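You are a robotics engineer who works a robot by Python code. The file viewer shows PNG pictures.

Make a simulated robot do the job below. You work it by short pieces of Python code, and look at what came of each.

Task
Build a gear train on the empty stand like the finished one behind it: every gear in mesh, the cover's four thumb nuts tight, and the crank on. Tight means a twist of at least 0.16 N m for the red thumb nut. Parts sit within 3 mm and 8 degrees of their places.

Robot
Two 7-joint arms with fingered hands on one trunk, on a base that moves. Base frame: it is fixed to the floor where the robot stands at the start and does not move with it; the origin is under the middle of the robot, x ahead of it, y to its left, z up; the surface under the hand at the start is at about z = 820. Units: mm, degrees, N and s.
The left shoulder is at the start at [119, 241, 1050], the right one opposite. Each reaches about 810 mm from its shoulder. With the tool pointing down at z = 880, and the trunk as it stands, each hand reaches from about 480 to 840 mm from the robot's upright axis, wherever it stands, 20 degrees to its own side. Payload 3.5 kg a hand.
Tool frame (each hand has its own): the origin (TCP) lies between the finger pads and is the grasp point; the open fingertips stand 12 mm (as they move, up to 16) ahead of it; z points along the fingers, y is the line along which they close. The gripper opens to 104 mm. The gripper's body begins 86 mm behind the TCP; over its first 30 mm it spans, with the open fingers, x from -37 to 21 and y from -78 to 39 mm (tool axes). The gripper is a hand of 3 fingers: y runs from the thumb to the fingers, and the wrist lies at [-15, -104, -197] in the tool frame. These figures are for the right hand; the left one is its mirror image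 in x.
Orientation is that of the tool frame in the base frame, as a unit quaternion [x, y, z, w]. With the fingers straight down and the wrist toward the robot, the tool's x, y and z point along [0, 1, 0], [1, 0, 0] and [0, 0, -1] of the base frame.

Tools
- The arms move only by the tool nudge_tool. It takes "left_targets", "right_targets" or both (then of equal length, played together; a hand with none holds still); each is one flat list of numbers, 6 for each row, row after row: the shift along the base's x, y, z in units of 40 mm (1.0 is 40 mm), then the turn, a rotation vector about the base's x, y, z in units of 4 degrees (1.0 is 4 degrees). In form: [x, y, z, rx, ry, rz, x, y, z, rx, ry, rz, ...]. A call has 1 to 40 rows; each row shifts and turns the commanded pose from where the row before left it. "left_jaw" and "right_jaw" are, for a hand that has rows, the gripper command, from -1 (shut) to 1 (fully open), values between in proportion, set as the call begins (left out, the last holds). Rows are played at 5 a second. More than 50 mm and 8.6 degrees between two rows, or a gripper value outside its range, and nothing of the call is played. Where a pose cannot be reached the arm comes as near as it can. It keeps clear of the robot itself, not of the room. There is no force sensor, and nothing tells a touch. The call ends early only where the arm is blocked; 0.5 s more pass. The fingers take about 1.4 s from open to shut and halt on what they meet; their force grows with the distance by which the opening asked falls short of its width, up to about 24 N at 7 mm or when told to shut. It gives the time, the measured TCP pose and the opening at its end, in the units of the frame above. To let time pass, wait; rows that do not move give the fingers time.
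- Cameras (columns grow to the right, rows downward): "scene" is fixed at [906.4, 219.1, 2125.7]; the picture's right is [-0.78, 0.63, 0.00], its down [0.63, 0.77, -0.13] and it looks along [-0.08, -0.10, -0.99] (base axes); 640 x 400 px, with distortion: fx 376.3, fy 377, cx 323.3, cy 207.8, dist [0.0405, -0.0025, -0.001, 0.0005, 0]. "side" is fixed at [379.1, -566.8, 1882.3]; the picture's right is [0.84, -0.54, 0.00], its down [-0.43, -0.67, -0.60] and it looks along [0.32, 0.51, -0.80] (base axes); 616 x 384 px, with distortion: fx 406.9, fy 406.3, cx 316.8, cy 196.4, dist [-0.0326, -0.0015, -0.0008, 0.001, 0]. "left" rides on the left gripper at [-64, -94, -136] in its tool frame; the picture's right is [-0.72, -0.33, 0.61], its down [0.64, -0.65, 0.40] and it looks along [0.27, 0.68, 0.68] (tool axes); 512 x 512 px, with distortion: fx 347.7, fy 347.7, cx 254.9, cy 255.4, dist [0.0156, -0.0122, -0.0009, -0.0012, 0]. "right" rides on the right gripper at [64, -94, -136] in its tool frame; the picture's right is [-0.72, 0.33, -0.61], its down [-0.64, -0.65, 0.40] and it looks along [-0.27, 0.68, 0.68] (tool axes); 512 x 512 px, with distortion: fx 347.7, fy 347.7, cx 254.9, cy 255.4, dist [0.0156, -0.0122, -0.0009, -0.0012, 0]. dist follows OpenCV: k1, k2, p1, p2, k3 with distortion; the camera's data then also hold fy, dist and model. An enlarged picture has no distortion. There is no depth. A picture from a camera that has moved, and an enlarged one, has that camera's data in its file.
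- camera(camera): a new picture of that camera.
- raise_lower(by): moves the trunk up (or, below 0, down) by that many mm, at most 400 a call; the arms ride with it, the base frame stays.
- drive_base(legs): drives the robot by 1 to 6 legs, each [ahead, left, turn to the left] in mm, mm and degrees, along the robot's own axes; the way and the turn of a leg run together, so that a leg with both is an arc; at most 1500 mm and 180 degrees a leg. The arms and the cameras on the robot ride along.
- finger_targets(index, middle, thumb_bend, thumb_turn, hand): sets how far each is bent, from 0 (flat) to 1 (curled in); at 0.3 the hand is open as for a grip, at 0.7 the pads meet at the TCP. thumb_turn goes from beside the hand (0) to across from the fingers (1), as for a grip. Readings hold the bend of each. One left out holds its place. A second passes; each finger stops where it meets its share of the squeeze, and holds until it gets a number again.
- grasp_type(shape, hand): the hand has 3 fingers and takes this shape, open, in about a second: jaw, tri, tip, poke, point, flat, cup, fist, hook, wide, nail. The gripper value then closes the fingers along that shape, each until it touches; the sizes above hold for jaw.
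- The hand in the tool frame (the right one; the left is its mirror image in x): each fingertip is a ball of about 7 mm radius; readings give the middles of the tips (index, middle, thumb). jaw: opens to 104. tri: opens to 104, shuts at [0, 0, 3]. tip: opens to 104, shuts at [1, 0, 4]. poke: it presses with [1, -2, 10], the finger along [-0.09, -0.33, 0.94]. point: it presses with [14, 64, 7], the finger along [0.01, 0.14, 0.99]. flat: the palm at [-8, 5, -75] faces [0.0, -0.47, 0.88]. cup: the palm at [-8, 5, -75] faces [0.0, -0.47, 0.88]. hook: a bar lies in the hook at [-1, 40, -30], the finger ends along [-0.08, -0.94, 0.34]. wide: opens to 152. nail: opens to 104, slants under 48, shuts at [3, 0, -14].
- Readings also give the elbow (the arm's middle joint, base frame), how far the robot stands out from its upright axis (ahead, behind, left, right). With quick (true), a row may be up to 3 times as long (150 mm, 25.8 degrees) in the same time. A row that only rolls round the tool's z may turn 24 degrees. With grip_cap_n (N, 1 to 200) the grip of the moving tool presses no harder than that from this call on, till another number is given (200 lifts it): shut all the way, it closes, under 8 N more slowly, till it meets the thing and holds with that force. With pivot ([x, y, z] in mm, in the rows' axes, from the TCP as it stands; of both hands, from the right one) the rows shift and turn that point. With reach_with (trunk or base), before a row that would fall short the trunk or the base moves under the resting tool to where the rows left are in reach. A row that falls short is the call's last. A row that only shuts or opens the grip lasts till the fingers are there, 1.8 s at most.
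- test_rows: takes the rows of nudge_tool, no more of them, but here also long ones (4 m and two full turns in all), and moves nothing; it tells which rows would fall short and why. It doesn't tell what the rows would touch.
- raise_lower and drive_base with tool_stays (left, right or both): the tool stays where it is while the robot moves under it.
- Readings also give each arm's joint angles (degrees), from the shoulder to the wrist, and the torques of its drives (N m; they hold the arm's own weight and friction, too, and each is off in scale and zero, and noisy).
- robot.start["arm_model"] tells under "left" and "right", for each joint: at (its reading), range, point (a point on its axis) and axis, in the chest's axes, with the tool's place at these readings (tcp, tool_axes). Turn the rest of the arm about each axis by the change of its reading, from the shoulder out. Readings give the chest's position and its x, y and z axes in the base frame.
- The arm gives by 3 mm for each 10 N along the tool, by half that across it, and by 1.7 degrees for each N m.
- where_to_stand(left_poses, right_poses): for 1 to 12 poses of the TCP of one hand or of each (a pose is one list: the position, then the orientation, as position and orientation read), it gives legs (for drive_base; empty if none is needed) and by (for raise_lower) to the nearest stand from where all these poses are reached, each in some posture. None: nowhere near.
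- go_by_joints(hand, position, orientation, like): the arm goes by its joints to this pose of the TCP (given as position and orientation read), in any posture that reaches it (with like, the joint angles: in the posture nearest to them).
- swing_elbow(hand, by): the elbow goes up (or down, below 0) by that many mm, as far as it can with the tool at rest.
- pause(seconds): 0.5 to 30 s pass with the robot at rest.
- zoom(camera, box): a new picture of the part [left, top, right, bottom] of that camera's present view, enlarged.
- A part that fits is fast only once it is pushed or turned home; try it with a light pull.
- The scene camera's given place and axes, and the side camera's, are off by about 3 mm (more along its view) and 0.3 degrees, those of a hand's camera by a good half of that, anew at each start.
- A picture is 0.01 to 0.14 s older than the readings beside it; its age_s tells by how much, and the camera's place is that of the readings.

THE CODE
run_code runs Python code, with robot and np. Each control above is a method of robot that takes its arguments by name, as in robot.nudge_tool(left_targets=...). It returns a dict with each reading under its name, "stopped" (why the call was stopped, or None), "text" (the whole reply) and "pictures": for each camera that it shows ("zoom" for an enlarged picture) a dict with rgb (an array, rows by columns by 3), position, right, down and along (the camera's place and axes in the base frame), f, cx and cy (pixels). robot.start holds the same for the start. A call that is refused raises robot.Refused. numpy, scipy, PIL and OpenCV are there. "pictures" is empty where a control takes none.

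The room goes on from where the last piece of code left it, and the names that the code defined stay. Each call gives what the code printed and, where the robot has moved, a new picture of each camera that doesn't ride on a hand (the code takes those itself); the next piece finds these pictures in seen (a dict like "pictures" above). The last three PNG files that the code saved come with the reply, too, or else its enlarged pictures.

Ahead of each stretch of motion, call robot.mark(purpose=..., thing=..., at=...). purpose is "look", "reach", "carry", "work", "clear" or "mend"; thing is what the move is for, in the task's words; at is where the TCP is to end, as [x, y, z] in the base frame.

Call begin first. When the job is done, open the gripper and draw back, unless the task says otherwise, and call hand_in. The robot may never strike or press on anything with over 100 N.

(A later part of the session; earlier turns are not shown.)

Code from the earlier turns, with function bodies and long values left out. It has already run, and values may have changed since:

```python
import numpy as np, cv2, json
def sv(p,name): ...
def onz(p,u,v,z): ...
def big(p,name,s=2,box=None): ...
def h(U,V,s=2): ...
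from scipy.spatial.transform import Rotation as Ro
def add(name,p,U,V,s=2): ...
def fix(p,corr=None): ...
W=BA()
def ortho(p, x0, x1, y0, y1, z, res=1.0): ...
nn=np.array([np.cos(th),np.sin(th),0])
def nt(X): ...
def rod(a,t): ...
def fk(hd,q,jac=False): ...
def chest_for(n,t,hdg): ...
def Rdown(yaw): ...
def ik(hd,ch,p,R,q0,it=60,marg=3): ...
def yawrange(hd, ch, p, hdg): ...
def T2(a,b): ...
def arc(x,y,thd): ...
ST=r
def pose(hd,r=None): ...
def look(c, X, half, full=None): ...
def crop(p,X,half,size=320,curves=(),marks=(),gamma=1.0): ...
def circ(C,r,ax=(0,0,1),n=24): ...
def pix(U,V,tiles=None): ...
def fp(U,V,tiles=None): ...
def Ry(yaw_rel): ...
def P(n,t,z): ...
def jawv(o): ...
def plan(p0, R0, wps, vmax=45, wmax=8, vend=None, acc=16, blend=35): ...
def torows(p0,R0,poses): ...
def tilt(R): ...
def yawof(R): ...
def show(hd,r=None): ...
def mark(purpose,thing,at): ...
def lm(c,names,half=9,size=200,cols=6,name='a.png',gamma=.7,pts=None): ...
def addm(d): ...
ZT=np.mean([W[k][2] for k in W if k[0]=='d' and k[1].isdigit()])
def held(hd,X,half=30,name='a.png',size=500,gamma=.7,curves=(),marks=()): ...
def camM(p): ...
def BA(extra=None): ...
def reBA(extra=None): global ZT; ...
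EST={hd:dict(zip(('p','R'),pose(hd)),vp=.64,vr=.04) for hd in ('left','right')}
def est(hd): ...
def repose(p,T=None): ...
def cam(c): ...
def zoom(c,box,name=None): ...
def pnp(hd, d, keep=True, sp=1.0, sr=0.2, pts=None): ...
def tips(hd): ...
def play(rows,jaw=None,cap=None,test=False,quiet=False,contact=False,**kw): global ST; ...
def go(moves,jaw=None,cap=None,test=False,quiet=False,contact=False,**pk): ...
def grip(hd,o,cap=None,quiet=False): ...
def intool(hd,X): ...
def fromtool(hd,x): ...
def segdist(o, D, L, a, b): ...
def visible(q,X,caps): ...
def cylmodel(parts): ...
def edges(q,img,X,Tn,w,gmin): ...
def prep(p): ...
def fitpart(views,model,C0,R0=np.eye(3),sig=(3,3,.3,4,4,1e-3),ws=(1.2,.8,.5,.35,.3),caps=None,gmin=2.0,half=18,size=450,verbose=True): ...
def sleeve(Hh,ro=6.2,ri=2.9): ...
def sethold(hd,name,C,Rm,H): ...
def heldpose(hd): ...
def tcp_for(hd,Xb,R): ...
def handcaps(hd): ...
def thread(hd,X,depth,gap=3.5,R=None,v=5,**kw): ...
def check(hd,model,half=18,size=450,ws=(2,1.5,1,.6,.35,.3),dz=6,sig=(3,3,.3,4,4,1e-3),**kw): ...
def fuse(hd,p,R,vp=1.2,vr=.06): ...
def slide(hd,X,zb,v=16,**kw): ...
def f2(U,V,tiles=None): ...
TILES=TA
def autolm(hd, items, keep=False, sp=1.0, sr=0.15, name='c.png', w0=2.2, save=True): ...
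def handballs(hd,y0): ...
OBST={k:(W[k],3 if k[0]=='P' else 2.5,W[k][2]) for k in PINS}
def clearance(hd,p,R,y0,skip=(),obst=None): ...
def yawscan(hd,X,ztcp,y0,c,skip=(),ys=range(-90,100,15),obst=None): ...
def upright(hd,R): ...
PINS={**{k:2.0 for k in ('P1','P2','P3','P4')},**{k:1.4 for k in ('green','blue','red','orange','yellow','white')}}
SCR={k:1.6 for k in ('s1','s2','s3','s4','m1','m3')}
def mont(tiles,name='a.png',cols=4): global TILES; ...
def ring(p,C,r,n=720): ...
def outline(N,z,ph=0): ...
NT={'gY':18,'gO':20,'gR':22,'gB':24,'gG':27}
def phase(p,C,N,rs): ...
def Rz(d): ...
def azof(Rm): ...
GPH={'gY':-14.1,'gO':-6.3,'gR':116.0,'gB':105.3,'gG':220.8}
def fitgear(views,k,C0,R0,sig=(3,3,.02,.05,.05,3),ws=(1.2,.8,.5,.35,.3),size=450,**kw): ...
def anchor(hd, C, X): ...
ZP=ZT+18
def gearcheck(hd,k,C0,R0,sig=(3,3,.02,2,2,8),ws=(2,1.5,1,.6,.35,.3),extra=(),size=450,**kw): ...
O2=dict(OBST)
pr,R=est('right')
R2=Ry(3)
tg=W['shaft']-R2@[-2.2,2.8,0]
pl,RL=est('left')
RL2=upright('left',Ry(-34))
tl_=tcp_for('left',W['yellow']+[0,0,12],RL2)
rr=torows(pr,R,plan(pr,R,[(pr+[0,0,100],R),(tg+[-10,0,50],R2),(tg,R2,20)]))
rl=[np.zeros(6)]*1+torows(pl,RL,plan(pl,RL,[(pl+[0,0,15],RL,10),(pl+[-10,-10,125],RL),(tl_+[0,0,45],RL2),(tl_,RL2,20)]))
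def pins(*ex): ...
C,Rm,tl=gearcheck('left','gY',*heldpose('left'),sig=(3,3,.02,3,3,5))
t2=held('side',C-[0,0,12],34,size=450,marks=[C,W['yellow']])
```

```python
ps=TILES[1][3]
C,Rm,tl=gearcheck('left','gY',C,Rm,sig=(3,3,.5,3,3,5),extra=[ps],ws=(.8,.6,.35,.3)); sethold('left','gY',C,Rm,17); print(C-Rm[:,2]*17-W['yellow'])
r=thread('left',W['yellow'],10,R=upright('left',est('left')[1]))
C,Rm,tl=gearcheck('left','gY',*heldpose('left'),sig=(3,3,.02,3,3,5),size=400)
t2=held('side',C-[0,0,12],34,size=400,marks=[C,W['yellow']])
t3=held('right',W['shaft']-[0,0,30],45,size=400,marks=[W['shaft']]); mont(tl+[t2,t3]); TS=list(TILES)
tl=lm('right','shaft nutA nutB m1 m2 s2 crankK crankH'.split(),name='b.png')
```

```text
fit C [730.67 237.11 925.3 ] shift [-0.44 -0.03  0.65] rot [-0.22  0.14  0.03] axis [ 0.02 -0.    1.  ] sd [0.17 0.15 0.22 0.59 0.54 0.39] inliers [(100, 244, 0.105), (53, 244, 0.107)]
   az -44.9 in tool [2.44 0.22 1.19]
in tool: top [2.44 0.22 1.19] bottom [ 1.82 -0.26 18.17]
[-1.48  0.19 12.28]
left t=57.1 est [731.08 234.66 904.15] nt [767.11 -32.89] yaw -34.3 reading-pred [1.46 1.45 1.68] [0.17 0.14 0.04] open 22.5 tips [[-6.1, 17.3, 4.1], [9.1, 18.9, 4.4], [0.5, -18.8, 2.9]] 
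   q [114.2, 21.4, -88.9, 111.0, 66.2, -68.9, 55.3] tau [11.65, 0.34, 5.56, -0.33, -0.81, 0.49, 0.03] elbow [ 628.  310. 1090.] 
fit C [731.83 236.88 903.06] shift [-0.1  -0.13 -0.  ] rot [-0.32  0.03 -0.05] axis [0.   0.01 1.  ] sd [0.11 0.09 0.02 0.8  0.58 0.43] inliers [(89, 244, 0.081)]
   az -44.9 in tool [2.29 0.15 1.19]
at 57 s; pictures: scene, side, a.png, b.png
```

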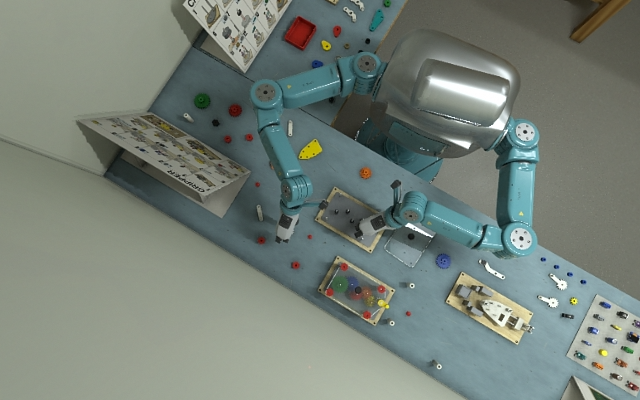

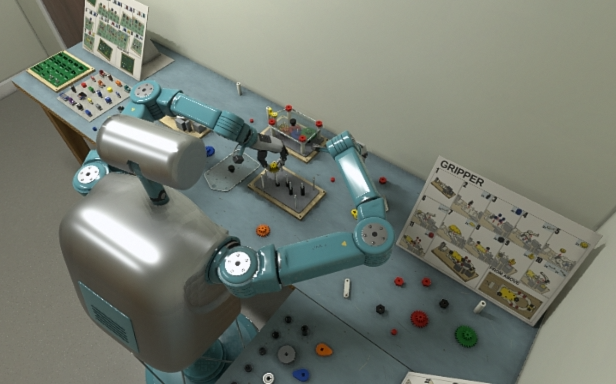

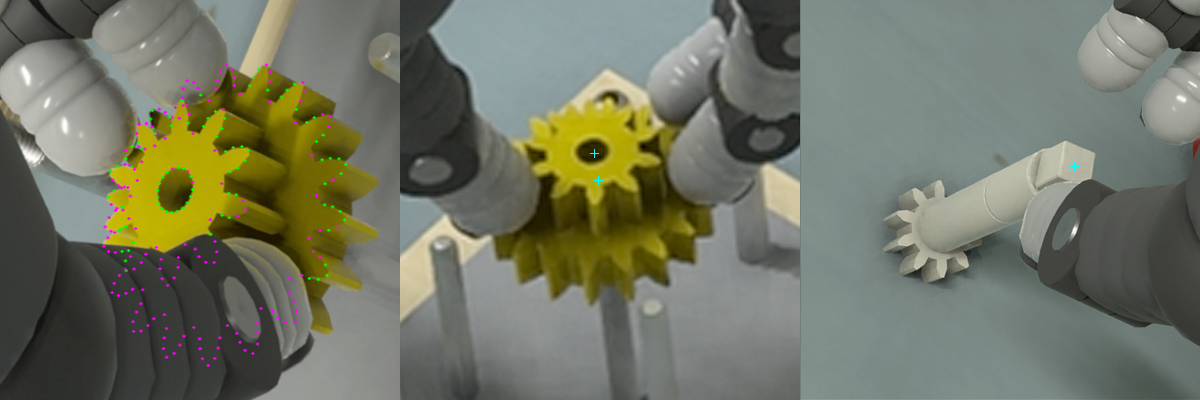

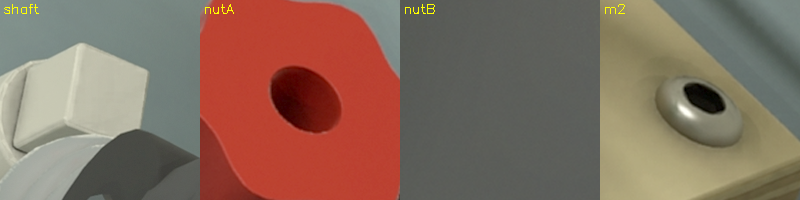

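```python
sethold('left','gY',C,Rm,17)
Tq=list(TILES)
pnp('right',{'shaft':(107.5,97.5),'nutA':(306,99),'m2':(704,98)},keep=True,sr=.1)
cs=[onz(*f2(*uv,Tq),W['shaft'][2]) for uv in ((65,124),(81,42),(150,71))]
for a,b in zip(cs[:-1],cs[1:]): print(np.linalg.norm(b-a).round(2),np.degrees(np.arctan2(*(b-a)[[1,0]]))%90)
psh=repose(TS[2][3]); print('teeth',np.degrees(phase(psh,np.array([*W['shaft'][:2],ZT+8]),10,(9,10,11))),W['shaft'][2]-ZT)
def square(a,z,ph=0):
    Pn=[];Tn=[]
    for k in range(4):
        Rk=Rz(90*k+ph)
        for s in np.linspace(-a+.8,a-.8,6): Pn.append(Rk@[a,s,z]); Tn.append(Rk@[0,1,0])
    return ('p',np.array(Pn),np.array(Tn))
HS=69.6
for hp in (8,9):
    C1,Rm1,tl=fitpart([psh],cylmodel([outline(10,-HS+hp),('s',-HS+10,-12,6)]),np.array([*W['shaft'][:2],ZT+HS]),Rz(-15),sig=(2,2,.02,.05,.05,5),half=40,gmin=1.2); print(azof(Rm1))
C2,Rm2,tl2=fitpart([psh],cylmodel([square(4,0)]),np.array([*W['shaft'][:2],ZT+HS]),Rz(43.5),sig=(2,2,.02,.05,.05,5),half=10,gmin=.6,ws=(.8,.5,.35,.3)); print(azof(Rm2))
mont(tl+tl2)
pl,RL=est('left'); b=tcp_for('left',[*W['yellow'][:2],ZP+1.5],RL)
R2=Ry(3); tg=W['shaft']-R2@[-2.2,2.6,0]; tg[2]=ZT+45
mark('carry','yellow gear',b)
r=go({'left':[(b+[0,0,8],RL,14),(b,RL,5)],'right':[(tg+[0,0,30],R2,8),(tg,R2,14)]},blend=4)
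p2=look('right',W['shaft']-[0,0,35],45)
t1=crop(p2,W['shaft']-[0,0,35],45,450,marks=[W['shaft']]); t2=held('side',W['yellow']-[0,0,40],45,size=450); mont([t1,t2],'b.png')
```

```text
in tool: top [2.29 0.15 1.19] bottom [ 1.58 -0.31 18.16]
pnp right shift [-0.41  0.19 -0.54  0.02 -0.03 -0.05] sd [0.29 0.12 0.37 0.08 0.09 0.07] res mm 0.07 -> p [933.31  83.16 906.91] yaw 2.90 tilt 0.01
7.91 38.86829669504602
7.68 39.42246201168824
teeth 16.961601322178982 69.35163303234049
fit C [937.76  82.17 888.93] shift [0.36 0.12 0.  ] rot [ 0.   -0.   -0.03] axis [-0. -0.  1.] sd [0.16 0.06 0.02 0.05 0.05 0.74] inliers [(130, 198, 0.075)]
-15.03053839900978
fit C [937.23  82.26 888.93] shift [-0.16  0.21 -0.  ] rot [ 0.01 -0.    0.16] axis [-0. -0.  1.] sd [0.16 0.07 0.02 0.07 0.05 0.69] inliers [(134, 198, 0.074)]
-14.837505642887258
fit C [937.15  82.25 888.93] shift [-0.24  0.2  -0.  ] rot [ 0.    0.   -3.54] axis [ 0. -0.  1.] sd [0.2  0.2  0.02 0.05 0.05 4.12] inliers [(17, 24, 0.086)]
39.964083421077525
left t=58.8 est [731.13 234.94 856.94] nt [767.25 -32.64] yaw -34.3 reading-pred [0.05 2.24 1.08] [0.15 0.12 0.11] open 22.3 tips [[-6.1, 17.3, 4.1], [10.1, 17.9, 4.0], [0.5, -18.8, 2.9]] 
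   q [108.8, 21.4, -92.2, 111.8, 58.7, -66.5, 57.6] tau [11.57, 0.13, 5.6, 0.04, -0.83, 0.6, 0.04] elbow [ 631.  310. 1058.] 
right t=58.8 est [934.19  82.94 864.28] nt [ 905.15 -245.53] yaw 3.0 reading-pred [ 0.56 -1.05  0.47] [-0.1   0.06 -0.15] open 22.5 tips [[6.1, 18.1, 4.3], [-10.7, 17.8, 3.1], [-0.1, -18.4, 2.7]] 
   q [107.6, 52.2, -89.6, 102.2, 60.6, -69.7, 57.8] tau [9.18, -0.17, 7.8, 0.46, -0.21, 0.43, 0.06] elbow [ 619. -478. 1056.]
at 59 s; pictures: scene, side, a.png, b.png
```

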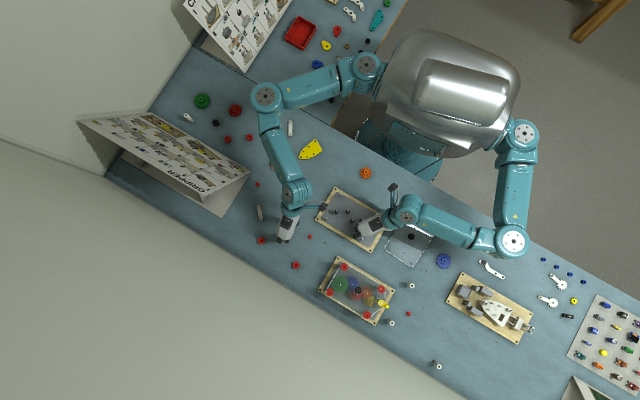

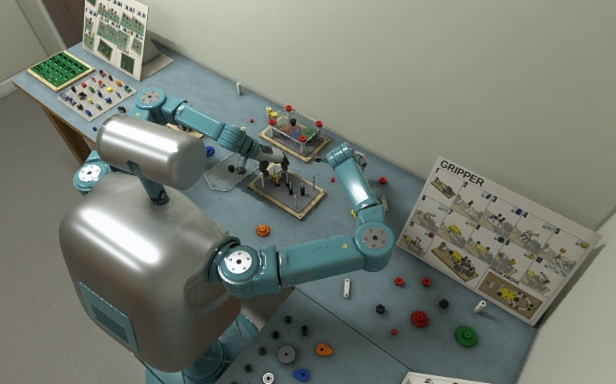

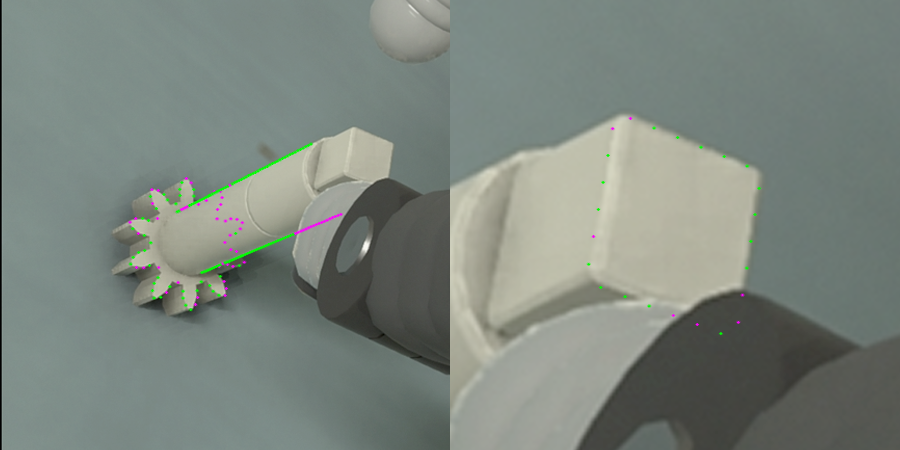

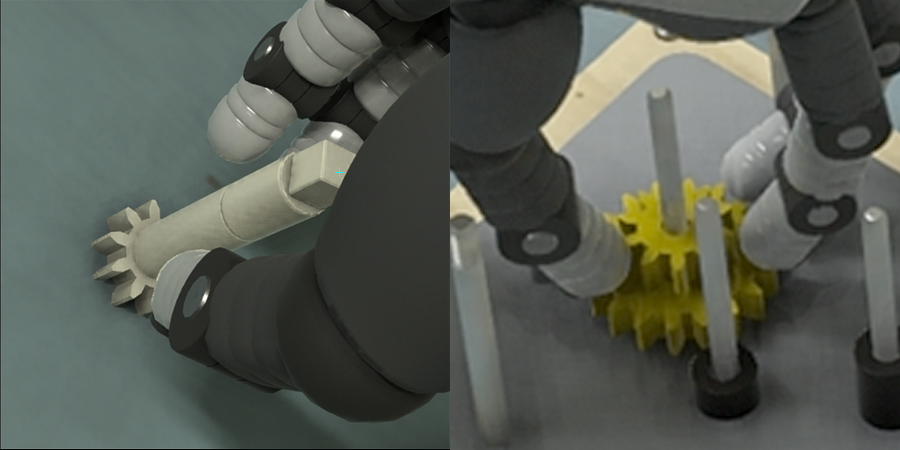

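```python
SM=cylmodel([outline(10,-HS+8.7),('s',-HS+10,-12,6),square(4,0),('c',-9,6,'near')])
def shaftcheck(C0,R0,sig=(3,3,.02,3,3,5),extra=(),ws=(2,1.5,1,.6,.35,.3),size=450):
    p2=look('right',C0-[0,0,35],42)
    C,Rm,tl=fitpart([p2]+list(extra),SM,C0,R0,sig=sig,ws=ws,half=42,gmin=1.2,size=size); print('   az %.1f'%azof(Rm),'in tool',intool('right',C)); return C,Rm,tl
C,Rm,tl=shaftcheck(np.array([*W['shaft'][:2],ZT+HS]),Rz(129.1),sig=(3,3,.02,.05,.05,3))
mark('reach','white input shaft with pinion',est('right')[0])
r=play({'right':[np.zeros(6)],'left':[np.zeros(6)]},{'right':5.5,'left':28},7)
C,Rm,tl=shaftcheck(C,Rm,size=500); sethold('right','shaft',C,Rm,HS)
ps=look('side',W['yellow']-[0,0,48],30)
Cg,Rg,tl2=fitgear([ps],'gY',np.array([*W['yellow'][:2],ZP+17]),Rz(-44.9),sig=(1,1,.02,.05,.05,5),size=500); print(azof(Rg))
mont(tl+tl2)
```

```text
fit C [937.65  82.87 888.93] shift [0.25 0.82 0.  ] rot [0.01 0.   0.21] axis [ 0. -0.  1.] sd [0.14 0.06 0.02 0.06 0.06 0.71] inliers [(140, 243, 0.075)]
   az 129.3 in tool [ -1.43   3.15 -24.65]
right t=59.9 est [934.25  82.83 864.25] nt [ 905.17 -245.65] yaw 3.0 reading-pred [ 0.71 -1.04  0.82] [-0.09  0.06 -0.14] open 9.3 tips [[6.2, 7.5, 3.6], [-10.4, 11.0, 3.0], [0.0, -10.1, 2.1]] 
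   q [107.6, 52.2, -89.6, 102.1, 60.6, -69.7, 57.8] tau [8.9, -0.81, 7.71, 0.41, -0.23, 0.48, 0.07] elbow [ 619. -478. 1056.] 
left t=59.9 est [731.11 235.01 856.96] nt [767.26 -32.57] yaw -34.3 reading-pred [0.17 2.26 1.06] [0.14 0.11 0.1 ] open 29.0 tips [[-5.4, 21.8, 3.8], [10.8, 20.8, 3.8], [-0.7, -21.5, 2.7]] 
   q [108.8, 21.4, -92.1, 111.8, 58.7, -66.5, 57.6] tau [11.81, -0.08, 5.73, 0.17, -0.67, 0.47, 0.0] elbow [ 631.  310. 1058.] 
fit C [936.87  82.81 888.93] shift [-0.78 -0.06  0.  ] rot [-0.77 -0.03 -2.58] axis [-0.    0.01  1.  ] sd [0.3  0.19 0.02 0.24 0.34 0.9 ] inliers [(76, 243, 0.096)]
   az 126.7 in tool [ -1.05   2.4  -24.68]
in tool: top [ -1.05   2.4  -24.68] bottom [-1.89  2.06 44.92]
fit C [732.37 236.94 854.33] shift [ 0.49 -0.05 -0.  ] rot [-0.   -0.   -1.35] axis [-0.  0.  1.] sd [0.11 0.12 0.02 0.05 0.05 0.36] inliers [(74, 244, 0.096)]
-46.252340666314964
at 60 s; pictures: scene, side, a.png
```

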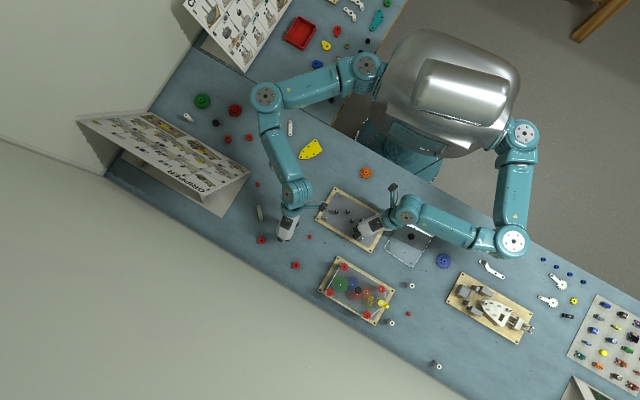

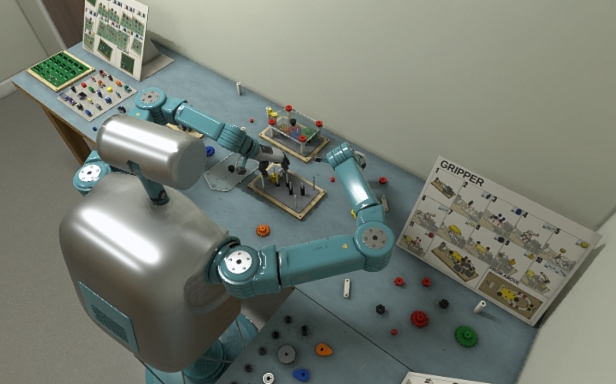

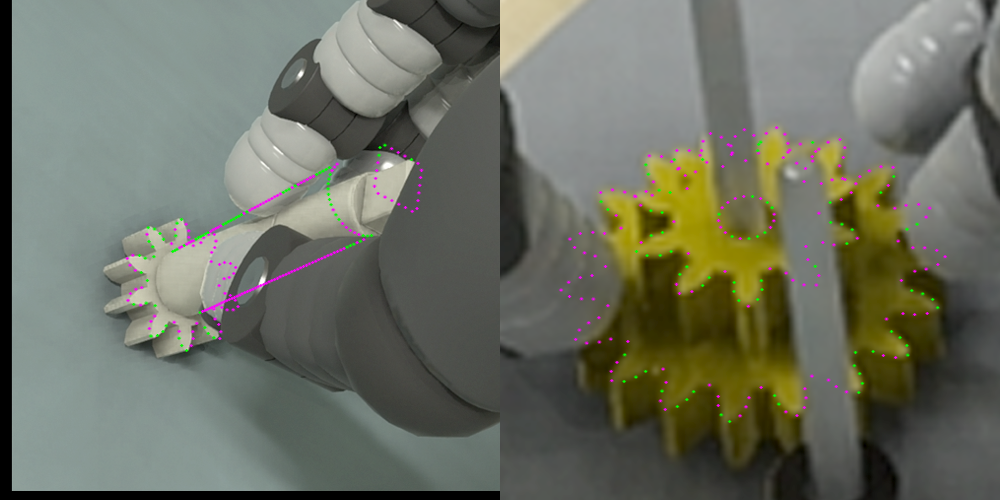

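```python
GAZ={'gY':-46.0}
p2=TILES[0][3]; pr,R=est('right'); B0=np.array([937.65,82.87,ZT])
def axisR(a,az):
    a=a/np.linalg.norm(a); v=np.cross([0,0,1],a); s=np.linalg.norm(v); return Ro.from_rotvec(v/(s+1e-12)*np.arcsin(s)).as_matrix()@Rz(az)
def score(tl): 
    im=tl[0][0]; return int(((im[...,1]>200)&(im[...,0]<90)).sum())
res=[]
for dx,dy in ((-5,0),(-6,1),(-4,-1),(-7,2),(-3,-2)):
  for bx in (0,-1):
    Ct=B0+R@[dx,dy,0]+[0,0,HS]; Rm=axisR(Ct-(B0+R@[bx,0,0]),128)
    C,Rm,tl=fitpart([p2],SM,Ct,Rm,sig=(3,3,.02,3,3,8),ws=(1.5,1,.6,.35,.3),half=42,gmin=1.2,size=600,verbose=False); res.append((score(tl),C,Rm,tl)); print(res[-1][0],intool('right',C),intool('right',C-Rm[:,2]*HS),round(azof(Rm),1))
_,C,Rm,tl=max(res,key=lambda a:a[0]); mont(tl)
```

```text
543 [ -6.22   3.59 -24.68] [-0.86  1.69 44.69] 128.5
385 [ -6.17   3.54 -24.68] [-1.97  3.3  44.8 ] 128.2
542 [ -6.23   3.58 -24.68] [-0.85  1.7  44.69] 128.5
355 [ -6.57   4.19 -24.68] [-2.35  3.77 44.79] 129.9
556 [ -6.24   3.6  -24.68] [-0.86  1.71 44.69] 128.4
519 [ -6.2    3.59 -24.68] [-0.88  1.73 44.69] 128.6
363 [ -7.07   4.8  -24.68] [-2.04  3.43 44.73] 122.5
361 [ -6.63   4.23 -24.68] [-2.54  4.1  44.8 ] 127.3
547 [ -6.19   3.6  -24.68] [-0.9   1.73 44.7 ] 128.4
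516 [ -6.21   3.61 -24.68] [-0.87  1.7  44.69] 128.3
at 60 s; pictures: a.png
```

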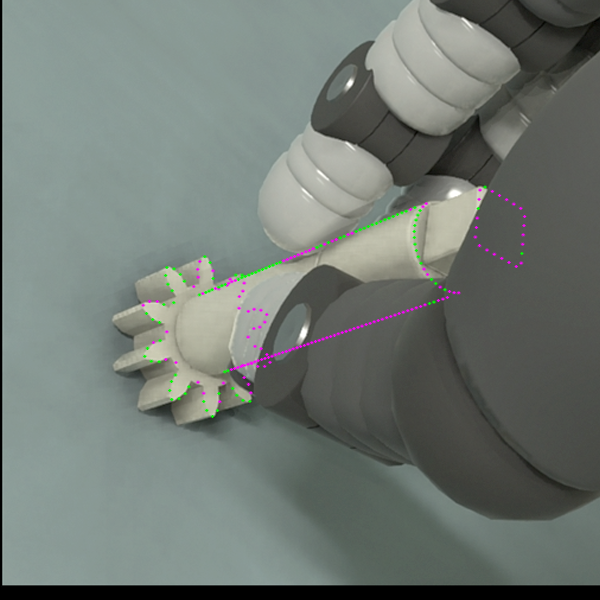

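```python
sethold('right','shaft',C,Rm,HS)
pl,RL=est('left'); RL2=Ry(-40); tl_=W['gO']-RL2@[2.4,1.3,0]; tl_[2]=ZT+45
mv={'left':[(pl+[0,0,115],RL),(tl_+[5,10,100],RL2),(tl_,RL2,20)]}
r=go(mv,test=True)
mark('reach','orange gear',tl_)
r=go(mv,jaw={'left':31}) if False else None
rows=torows(pl,RL,plan(pl,RL,mv['left'])); r=play({'left':rows})
d=autolm('left',{**pins(),'gO':2.9},sr=.1)
C,Rm,tl=gearcheck('left','gO',np.array([*W['gO'][:2],ZT+17]),Rz(GPH['gO']),sig=(3,3,.02,.05,.05,3)); print(C-W['gO']); mont(tl)
```

```text
in tool: top [ -6.24   3.6  -24.68] bottom [-0.86  1.71 44.69]
rows 14 left hand would fall short: row 12, 13, 14 (row 12: the arm would meet the robot's body; short by 4.0 mm and 0.0 degrees; the last pose is in reach with the trunk moved by 100.0 mm; with reach_with the robot looks for a place from which the rows are in reach)
left fingertips at the last pose, as now bent (base frame): [[621.0, 73.0, 861.0], [626.0, 90.0, 861.0], [582.0, 93.0, 862.0]]
!! off [ 2.69  4.42 31.57]
left t=62.8 est [603.8   87.85 893.69] nt [ 596.88 -126.56] yaw -39.9 reading-pred [ 2.69  4.42 31.57] [ 0.45 -0.24  0.12] open 29.0 tips [[-5.4, 20.5, 3.9], [10.8, 20.8, 3.8], [-0.7, -21.5, 2.7]] 
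   q [119.5, 1.2, -89.1, 127.4, 64.0, -78.7, 86.5] tau [8.93, 0.93, 5.14, -0.51, -0.94, 0.05, 0.06] elbow [ 642.  207. 1122.] 
 w a turn about the tool's z of: [0.0, -70.0]
trunk travel left (down, up): [-150.0, 604.0]
robot x, y, heading: [253.3, 39.9, 25.9]
stands out: [684.0, 240.0, 296.0, 526.0]
chest position: [343.2, 82.6, 1057.9]
chest axes: [[0.8665, 0.4163, -0.2755], [-0.4331, 0.9013, 0.0], [0.2483, 0.1193, 0.9613]]
pnp left shift [ 0.5   0.27 -0.03 -0.08 -0.1   0.01] sd [0.22 0.15 0.41 0.1  0.1  0.06] res mm 0.8 -> p [604.3   88.12 893.66] yaw -39.88 tilt 0.48
fit C [603.64  86.62 836.33] shift [-0.    0.02 -0.  ] rot [ 0.    0.   -0.74] axis [ 0. -0.  1.] sd [0.07 0.07 0.02 0.05 0.05 0.24] inliers [(123, 260, 0.093)]
   az -7.0 in tool [-2.07 -0.31 57.31]
[-0.    0.02 -0.  ]
at 63 s; pictures: scene, side, c.png, a.png
```

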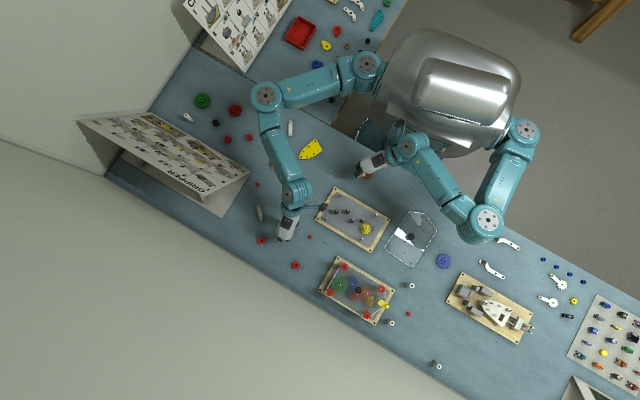

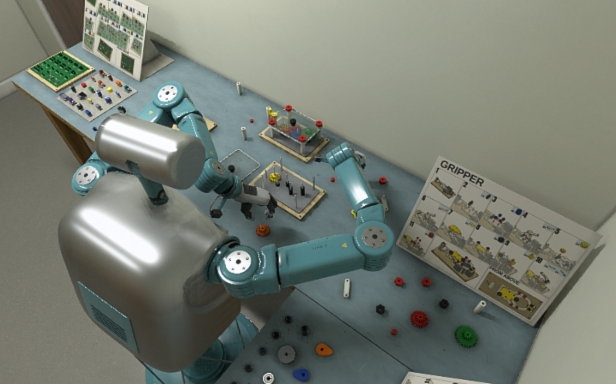

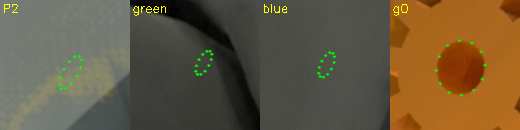

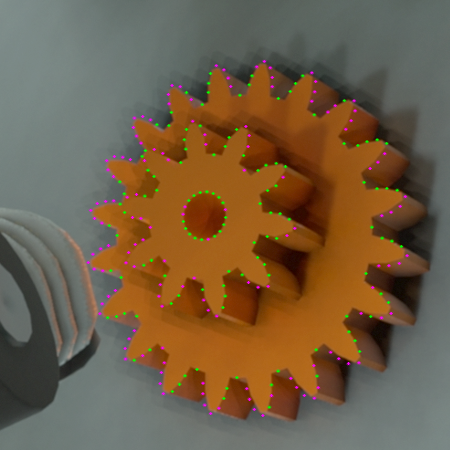

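```python
_play=play
def play(rows,jaw=None,cap=None,test=False,quiet=False,contact=False,**kw):
    if not test and max(np.abs(np.sum(np.abs(v),0)).max() for v in rows.values())>0.4:
        n=max(len(v) for v in rows.values())
        t=robot.test_rows(**{hd+'_targets':[float(x) for x in np.concatenate(list(v)+[np.zeros(6)]*(n-len(v)))] for hd,v in rows.items()})
        if 'every row is in reach' not in t['text']: raise RuntimeError(t['text'])
    return _play(rows,jaw,cap,test,quiet,contact,**kw)
print(ST['right_position'],est('right')[0],ST['right_fingertips'])
for yw in (-55,-65,-75,-90):
    RL2=Ry(yw); tl_=W['gO']-RL2@[2.4,1.3,0]; tl_[2]=ZT+18
    print(yw); r=go({'left':[(tl_+[0,0,35],RL2),(tl_,RL2,20)]},test=True)
```

```text
[934.8, 82.2, 865.0] [934.25  82.83 864.25] [[6.0, 6.8, 2.9], [-10.8, 10.1, 3.8], [0.0, -10.1, 2.1]]
-55
rows 6 left hand would fall short: row 2, 3, 4, 5, 6 (row 2: the arm would meet the robot's body; short by 6.0 mm and 4.0 degrees; the last pose is in reach with the trunk moved by 100.0 mm; with reach_with the robot looks for a place from which the rows are in reach)
left fingertips at the last pose, as now bent (base frame): [[615.0, 70.0, 836.0], [625.0, 84.0, 836.0], [583.0, 99.0, 837.0]]
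-65
rows 8 left hand would fall short: row 2, 3, 4, 5, 6, 7, 8 (row 2: the arm would meet the robot's body; short by 3.0 mm and 3.0 degrees; the last pose is in reach with the trunk moved by 50.0 mm; with reach_with the robot looks for a place from which the rows are in reach)
left fingertips at the last pose, as now bent (base frame): [[612.0, 68.0, 836.0], [624.0, 80.0, 836.0], [585.0, 102.0, 837.0]]
-75
rows 9 left hand would fall short: row 2, 3, 4, 5, 6, 7, 8, 9 (row 2: the arm would meet the robot's body; short by 2.0 mm and 4.0 degrees; another posture of the arm reaches the last pose; with reach_with the robot looks for a place from which the rows are in reach)
left fingertips at the last pose, as now bent (base frame): [[608.0, 67.0, 836.0], [622.0, 76.0, 836.0], [588.0, 105.0, 837.0]]
-90
rows 11 left hand would fall short: row 2, 3, 4, 5, 6, 7, 8, 9, 10, 11 (row 2: the arm would meet the robot's body; short by 2.0 mm and 4.0 degrees; another posture of the arm reaches the last pose; with reach_with the robot looks for a place from which the rows are in reach)
left fingertips at the last pose, as now bent (base frame): [[603.0, 66.0, 835.0], [619.0, 72.0, 835.0], [593.0, 109.0, 836.0]]
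at 63 s; pictures: scene, side
```

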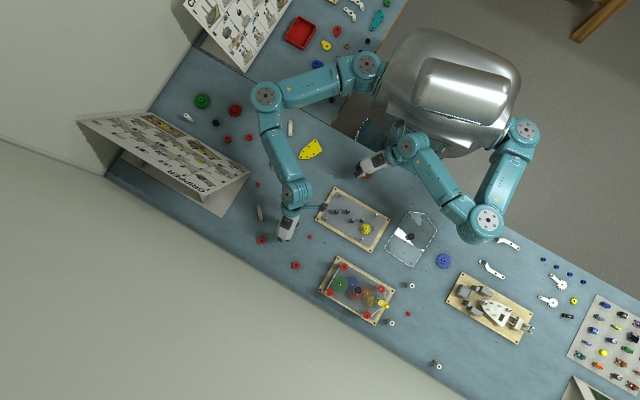

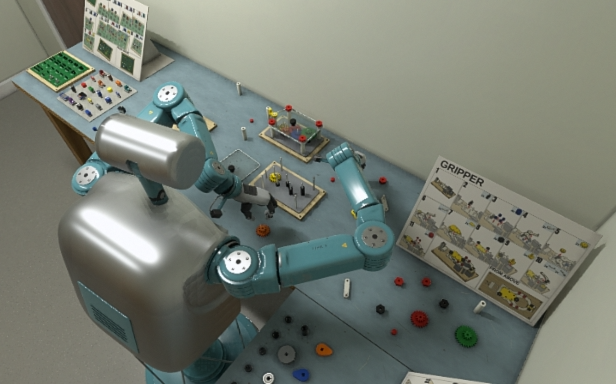

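```python
def tst(mv,**pk):
    rows={hd:torows(*est(hd),plan(*est(hd),w,**pk)) for hd,w in mv.items()}; n=max(len(v) for v in rows.values())
    t=robot.test_rows(**{hd+'_targets':[float(x) for x in np.concatenate(list(v)+[np.zeros(6)]*(n-len(v)))] for hd,v in rows.items()})['text']
    return 'ok' if 'every row' in t else t.split('\n')[0][:210]
pl,RL=est('left')
for yw in (-25,-10,5,-75,-100):
    RL2=Ry(yw); tl_=W['gO']-RL2@[2.4,1.3,0]; tl_[2]=ZT+18
    print(yw,tst({'left':[(tl_+[0,0,56],RL2),(tl_,RL2,20)]}))
    print('   via',tst({'left':[(pl+nn*25+[0,0,30],RL),(tl_+nn*25+[0,0,86],RL2),(tl_+[0,0,30],RL2),(tl_,RL2,20)]},blend=5))
for dn in (30,50,70,90):
    RL2=Ry(-40); tl_=W['gO']-RL2@[2.4,1.3,0]+nn*dn; tl_[2]=ZT+17
    print('as if back by',dn,tst({'left':[(pl+nn*dn,RL2),(tl_,RL2,20)]},blend=0))
```

```text
-25 left hand would fall short: row 6, 7 (row 6: the arm would meet the robot's body; short by 5.0 mm and 0.0 degrees; the last pose is in reach with the trunk moved by 50.0 mm; with reach_with the robot looks for 
   via left hand would fall short: row 7, 8 (row 7: the arm would meet the robot's body; short by 6.0 mm and 0.0 degrees; the last pose is in reach with the trunk moved by 50.0 mm; with reach_with the robot looks for 
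-10 left hand would fall short: row 8, 9 (row 8: the arm would meet the robot's body; short by 18.0 mm and 0.0 degrees; the last pose is in reach with the trunk moved by 100.0 mm; with reach_with the robot looks fo
   via left hand would fall short: row 9, 10 (row 9: the arm would meet the robot's body; short by 17.0 mm and 0.0 degrees; the last pose is in reach with the trunk moved by 100.0 mm; with reach_with the robot looks f
5 left hand would fall short: row 10, 11 (row 10: the arm would meet the robot's body; short by 8.0 mm and 0.0 degrees; the last pose is in reach with the trunk moved by -50.0 mm; with reach_with the robot looks 
   via left hand would fall short: row 11, 12 (row 11: the arm would meet the robot's body; short by 8.0 mm and 0.0 degrees; the last pose is in reach with the trunk moved by -50.0 mm; with reach_with the robot looks 
-75 left hand would fall short: row 2, 3, 4, 5, 6, 7, 8, 9, 10 (row 2: the arm would meet the robot's body; short by 0.0 mm and 4.0 degrees; another posture of the arm reaches the last pose; with reach_with the rob
   via ok
-100 left hand would fall short: row 2, 3, 4, 5, 6, 7, 8, 9, 10, 11, 12, 13 (row 2: the arm would meet the robot's body; short by 0.0 mm and 4.0 degrees; another posture of the arm reaches the last pose; with reach_
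   via ok
as if back by 30 ok
as if back by 50 ok
as if back by 70 ok
as if back by 90 ok
at 63 s; pictures: scene, side
```

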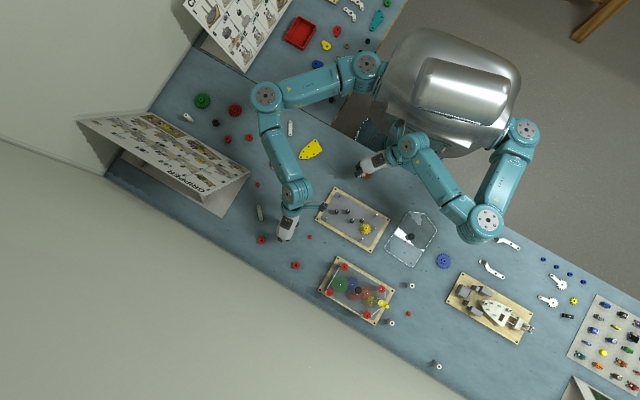

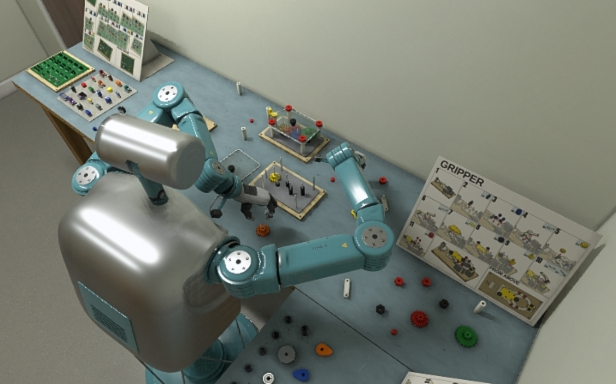

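```python
RL2=Ry(-80); tl_=W['gO']-RL2@[2.4,1.3,0]; tl_[2]=ZT+36
for up,out in ((0,18),(0,25),(12,25),(30,25)):
    mv={'left':[(pl+nn*out+[0,0,up],Ry(-45)),(tl_+nn*out+[0,0,30+up],RL2),(tl_,RL2,20)]}
    s=tst({'left':mv['left']+[(tl_-[0,0,18],RL2)]},blend=8); print(up,out,s)
    if s=='ok': break
mark('reach','orange gear',tl_)
r=go(mv,jaw={'left':32},blend=8)
Cc=cam('left'); sv(Cc,'b.png')
t1=held('left',W['gO']-[0,0,6],30,size=450,marks=[W['gO']]); mont([t1])
```

```text
0 18 ok
left t=65.3 est [600.84  86.17 855.79] nt [ 593.53 -127.12] yaw -79.9 reading-pred [ 0.08 -0.31  2.87] [-0.01  0.47  0.24] open 32.2 tips [[-5.4, 23.1, 4.0], [11.0, 22.8, 3.7], [-0.1, -24.0, 3.1]] 
   q [110.5, 10.0, -92.7, 122.5, 73.1, -53.9, 34.3] tau [9.67, -0.15, 5.34, 0.17, -0.45, 0.57, 0.06] elbow [ 645.  251. 1072.]
at 65 s; pictures: scene, side, b.png, a.png
```

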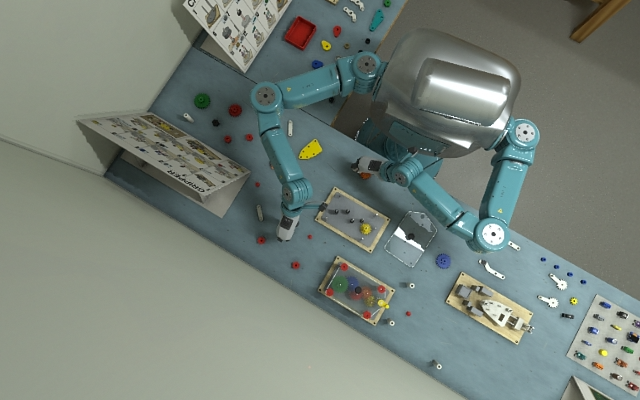

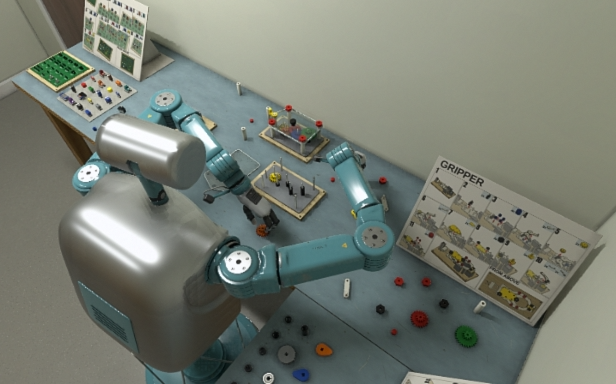

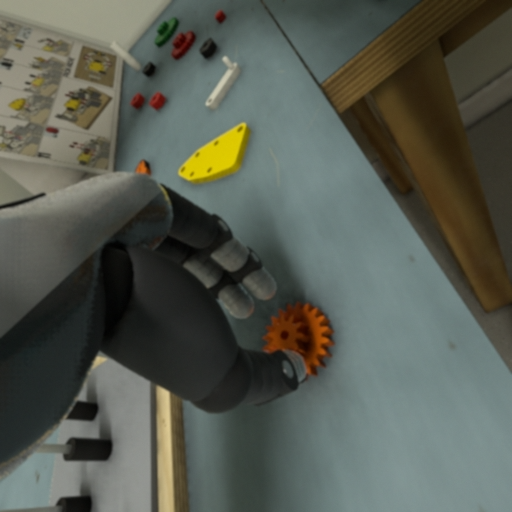

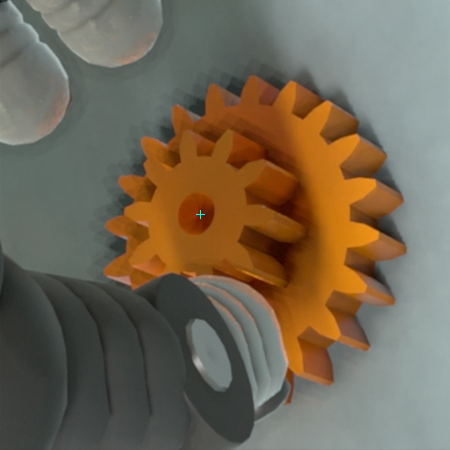

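```python
C,Rm,tl=gearcheck('left','gO',np.array([*W['gO'][:2],ZT+17]),Rz(-6.8),sig=(3,3,1.5,.05,.05,3)); print(C-W['gO'])
C,Rm,tl=gearcheck('left','gO',np.array([*W['gO'][:2],ZT+17]),Rz(-6.8),sig=(3,3,.02,.05,.05,3)); anchor('left',C,[*W['gO'][:2],ZT+17])
def tipview(hd,c='side',half=36,size=450,marks=()):
    return held(c,fromtool(hd,[0,0,6]),half,size=size,curves=[circ(T,7,T-fix(cam(c))['position']) for T in tips(hd)],marks=marks)
mont(tl+[tipview('left',marks=[W['gO']]),tipview('left','scene',marks=[W['gO']])])
```

```text
fit C [606.14  85.62 833.64] shift [ 2.5  -0.98 -2.69] rot [0.   0.   0.05] axis [ 0. -0.  1.] sd [0.71 0.34 1.07 0.05 0.05 0.19] inliers [(145, 260, 0.077)]
   az -6.7 in tool [ 4.34  3.18 22.14]
[ 2.5  -0.98 -2.69]
fit C [604.32  86.52 836.33] shift [ 0.68 -0.08 -0.  ] rot [0. 0. 0.] axis [ 0. -0.  1.] sd [0.09 0.07 0.02 0.05 0.05 0.25] inliers [(123, 260, 0.1)]
   az -6.8 in tool [ 3.21  1.48 19.45]
anchor left [-0.68  0.08  0.  ]
at 65 s; pictures: a.png
```

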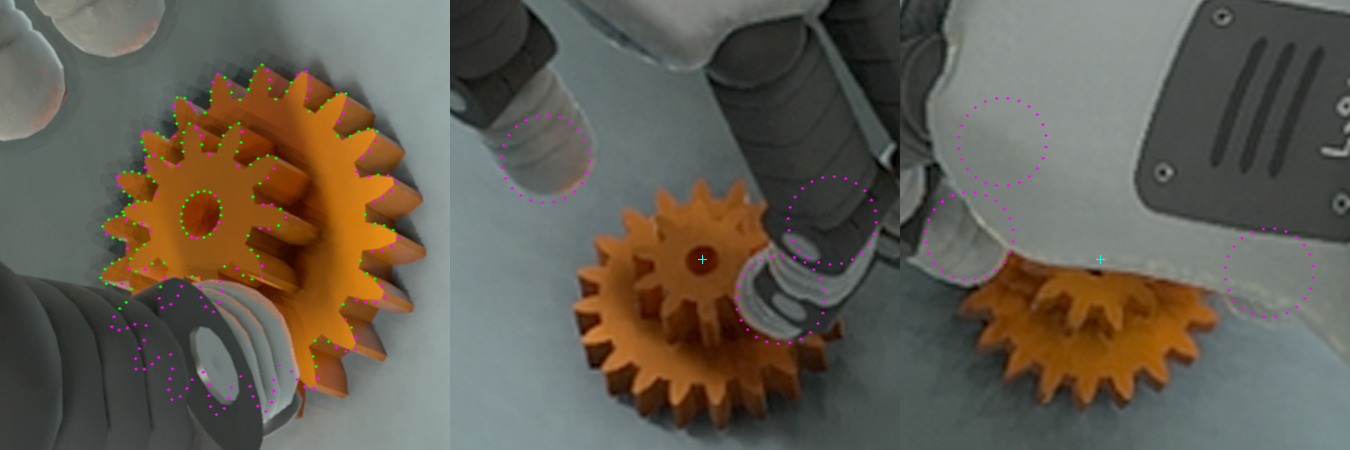

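```python
def raise_est(hd,X,dz):
    # the hand is higher than thought: move the estimate along the camera's ray to X
    o=fix(cam(hd))['position']; d=o-np.array(X); EST[hd]['p']=EST[hd]['p']+d*dz/d[2]
raise_est('left',W['gO'],1.8); print(intool('left',W['gO']))
RL2=Ry(-80); tl_=W['gO']-RL2@[2.4,.8,0]; tl_[2]=ZT+19.0
r=go({'left':[(tl_+[0,0,8],RL2,10),(tl_,RL2,4)]},blend=3)
C,Rm,tl=gearcheck('left','gO',np.array([*W['gO'][:2],ZT+17]),Rz(-6.8),sig=(3,3,.02,.05,.05,3)); t0=tipview('left')
e=intool('left',C)
if np.linalg.norm(e[:2]-[2.4,.8])<1.6:
    r=grip('left',15,10)
    C,Rm,tl2=gearcheck('left','gO',C,Rm); sethold('left','gO',C,Rm,17); tl+=tl2
mont([t0]+tl)
```

```text
[ 3.98  2.58 21.25]
left t=66.4 est [601.32  85.93 838.46] nt [ 593.9  -127.51] yaw -79.9 reading-pred [1.23 0.42 1.47] [-0.12  0.44  0.24] open 32.2 tips [[-5.4, 23.1, 4.0], [11.0, 22.8, 3.7], [-0.1, -24.0, 3.1]] 
   q [108.9, 9.7, -95.4, 122.0, 69.9, -52.3, 34.8] tau [9.78, 0.39, 5.28, 0.46, -0.35, 0.68, 0.04] elbow [ 644.  252. 1065.] 
fit C [604.37  85.74 836.33] shift [ 0.73 -0.86 -0.  ] rot [ 0.    0.   -0.05] axis [ 0. -0.  1.] sd [0.07 0.07 0.02 0.05 0.05 0.22] inliers [(142, 260, 0.079)]
   az -6.9 in tool [2.54 1.71 2.12]
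left t=67.4 est [601.43  85.9  838.58] nt [ 593.99 -127.58] yaw -79.9 reading-pred [1.08 0.97 1.54] [0.02 0.37 0.18] open 26.1 tips [[-6.0, 18.5, 4.2], [11.5, 19.5, 4.0], [-0.4, -21.7, 3.1]] 
   q [108.9, 9.8, -95.4, 122.0, 69.9, -52.3, 34.8] tau [10.0, -0.09, 5.14, 0.12, -0.14, 0.55, -0.05] elbow [ 644.  252. 1065.] 
fit C [603.39  87.68 836.33] shift [-0.98  1.94 -0.  ] rot [-5.08  0.8   0.44] axis [0.01 0.09 1.  ] sd [0.16 0.13 0.02 0.79 1.   0.44] inliers [(65, 260, 0.111)]
   az -6.4 in tool [ 2.6  -0.54  2.24]
in tool: top [ 2.6  -0.54  2.24] bottom [ 1.69  0.66 19.17]
at 67 s; pictures: scene, side, a.png
```

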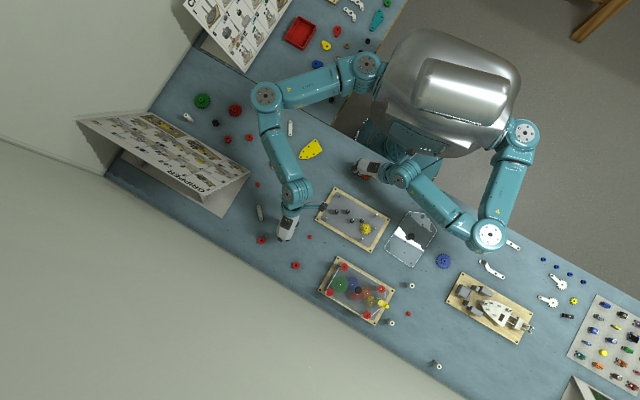

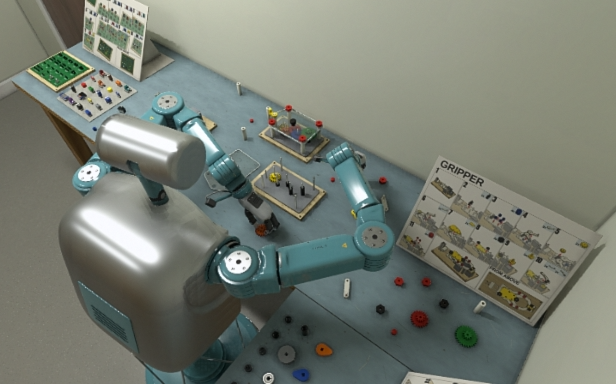

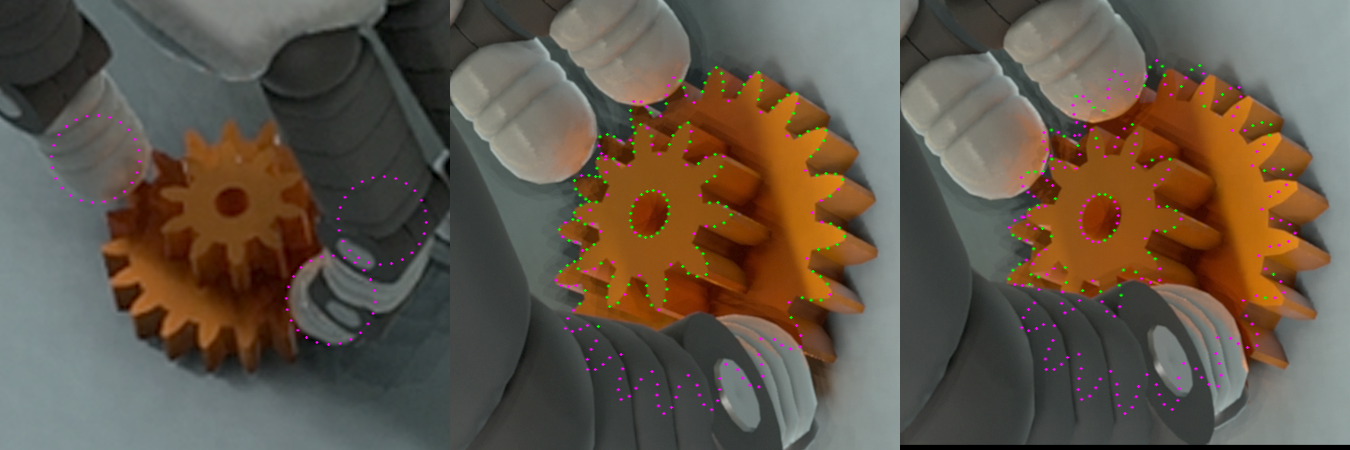

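```python
def gearfind(hd,k,C0,R0,daz=(-12,-8,-4,0,4,8,12),sig=(3,3,.02,2,2,5),extra=(),size=450,dxy=((0,0),)):
    p2=look(hd,C0-[0,0,6],NT[k]+9); res=[]
    for a in daz:
      for dd in dxy:
        C,Rm,tl=fitgear([p2]+list(extra),k,C0+[*dd,0],R0@Rz(a),sig=sig,ws=(1.5,1,.6,.35,.3),size=size,verbose=False); res.append((score(tl),C,Rm,a))
    res.sort(key=lambda a:-a[0]); print('scores',[(s,round(azof(Rm),1)) for s,C,Rm,a in res[:4]])
    C,Rm,tl=fitgear([p2]+list(extra),k,res[0][1],res[0][2],sig=sig,ws=(.6,.35,.3),size=size); print('   az %.1f'%azof(Rm),'in tool',intool(hd,C)); return C,Rm,tl
C,Rm,tl=gearfind('left','gO',fromtool('left',[2.6,-.3,2.2]),Rz(-6.8),size=600); sethold('left','gO',C,Rm,17)
mont(tl+[tipview('left',size=600,half=30)])
```

```text
scores [(525, np.float64(-7.7)), (513, np.float64(-7.7)), (406, np.float64(10.2)), (306, np.float64(-16.3))]
fit C [602.95  87.63 836.37] shift [ 0.01  0.   -0.  ] rot [-0.01  0.05 -0.03] axis [ 0.01 -0.    1.  ] sd [0.08 0.08 0.02 0.51 0.57 0.29] inliers [(127, 260, 0.075)]
   az -7.7 in tool [ 2.19 -0.73  2.2 ]
in tool: top [ 2.19 -0.73  2.2 ] bottom [ 2.11 -0.82 19.2 ]
at 67 s; pictures: a.png
```

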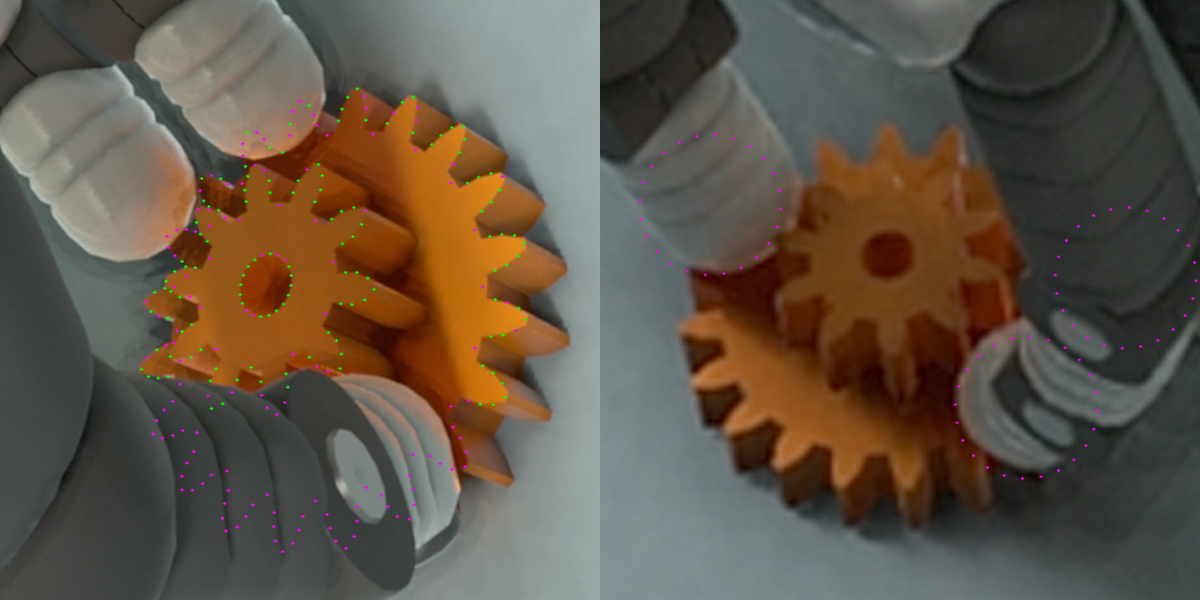

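```python
pl,RL=est('left')
r=play({'left':[np.array([0,0,1.2/40,0,0,0]),np.zeros(6),np.zeros(6)]},{'left':15},10)
C,Rm,tl=gearfind('left','gO',np.array([*C[:2],ZT+17]),Rm,daz=(-8,-4,0,4,8),size=500,dxy=((0,0),(0,-1.2))); sethold('left','gO',C,Rm,17)
mont(tl+[tipview('left',size=500,half=30)])
```

```text
left t=68.1 est [601.66  85.91 839.59] nt [ 594.2  -127.65] yaw -79.9 reading-pred [ 1.97  1.3  -0.48] [0.05 0.19 0.15] open 24.7 tips [[-6.0, 18.5, 4.2], [11.5, 19.5, 4.0], [-0.4, -21.3, 3.0]] 
   q [109.0, 9.9, -95.3, 122.0, 70.2, -52.3, 34.5] tau [10.22, 0.43, 5.56, 0.15, -0.29, 0.77, 0.0] elbow [ 644.  256. 1064.] 
scores [(534, np.float64(-8.0)), (526, np.float64(-7.9)), (519, np.float64(-8.0)), (507, np.float64(-7.9))]
fit C [604.06  87.08 836.33] shift [-0. -0.  0.] rot [-0.01 -0.04  0.01] axis [0.01 0.   1.  ] sd [0.08 0.08 0.02 0.46 0.49 0.22] inliers [(123, 260, 0.058)]
   az -8.0 in tool [2.68 0.21 3.26]
in tool: top [2.68 0.21 3.26] bottom [ 2.49  0.14 20.26]
at 68 s; pictures: scene, side, a.png
```

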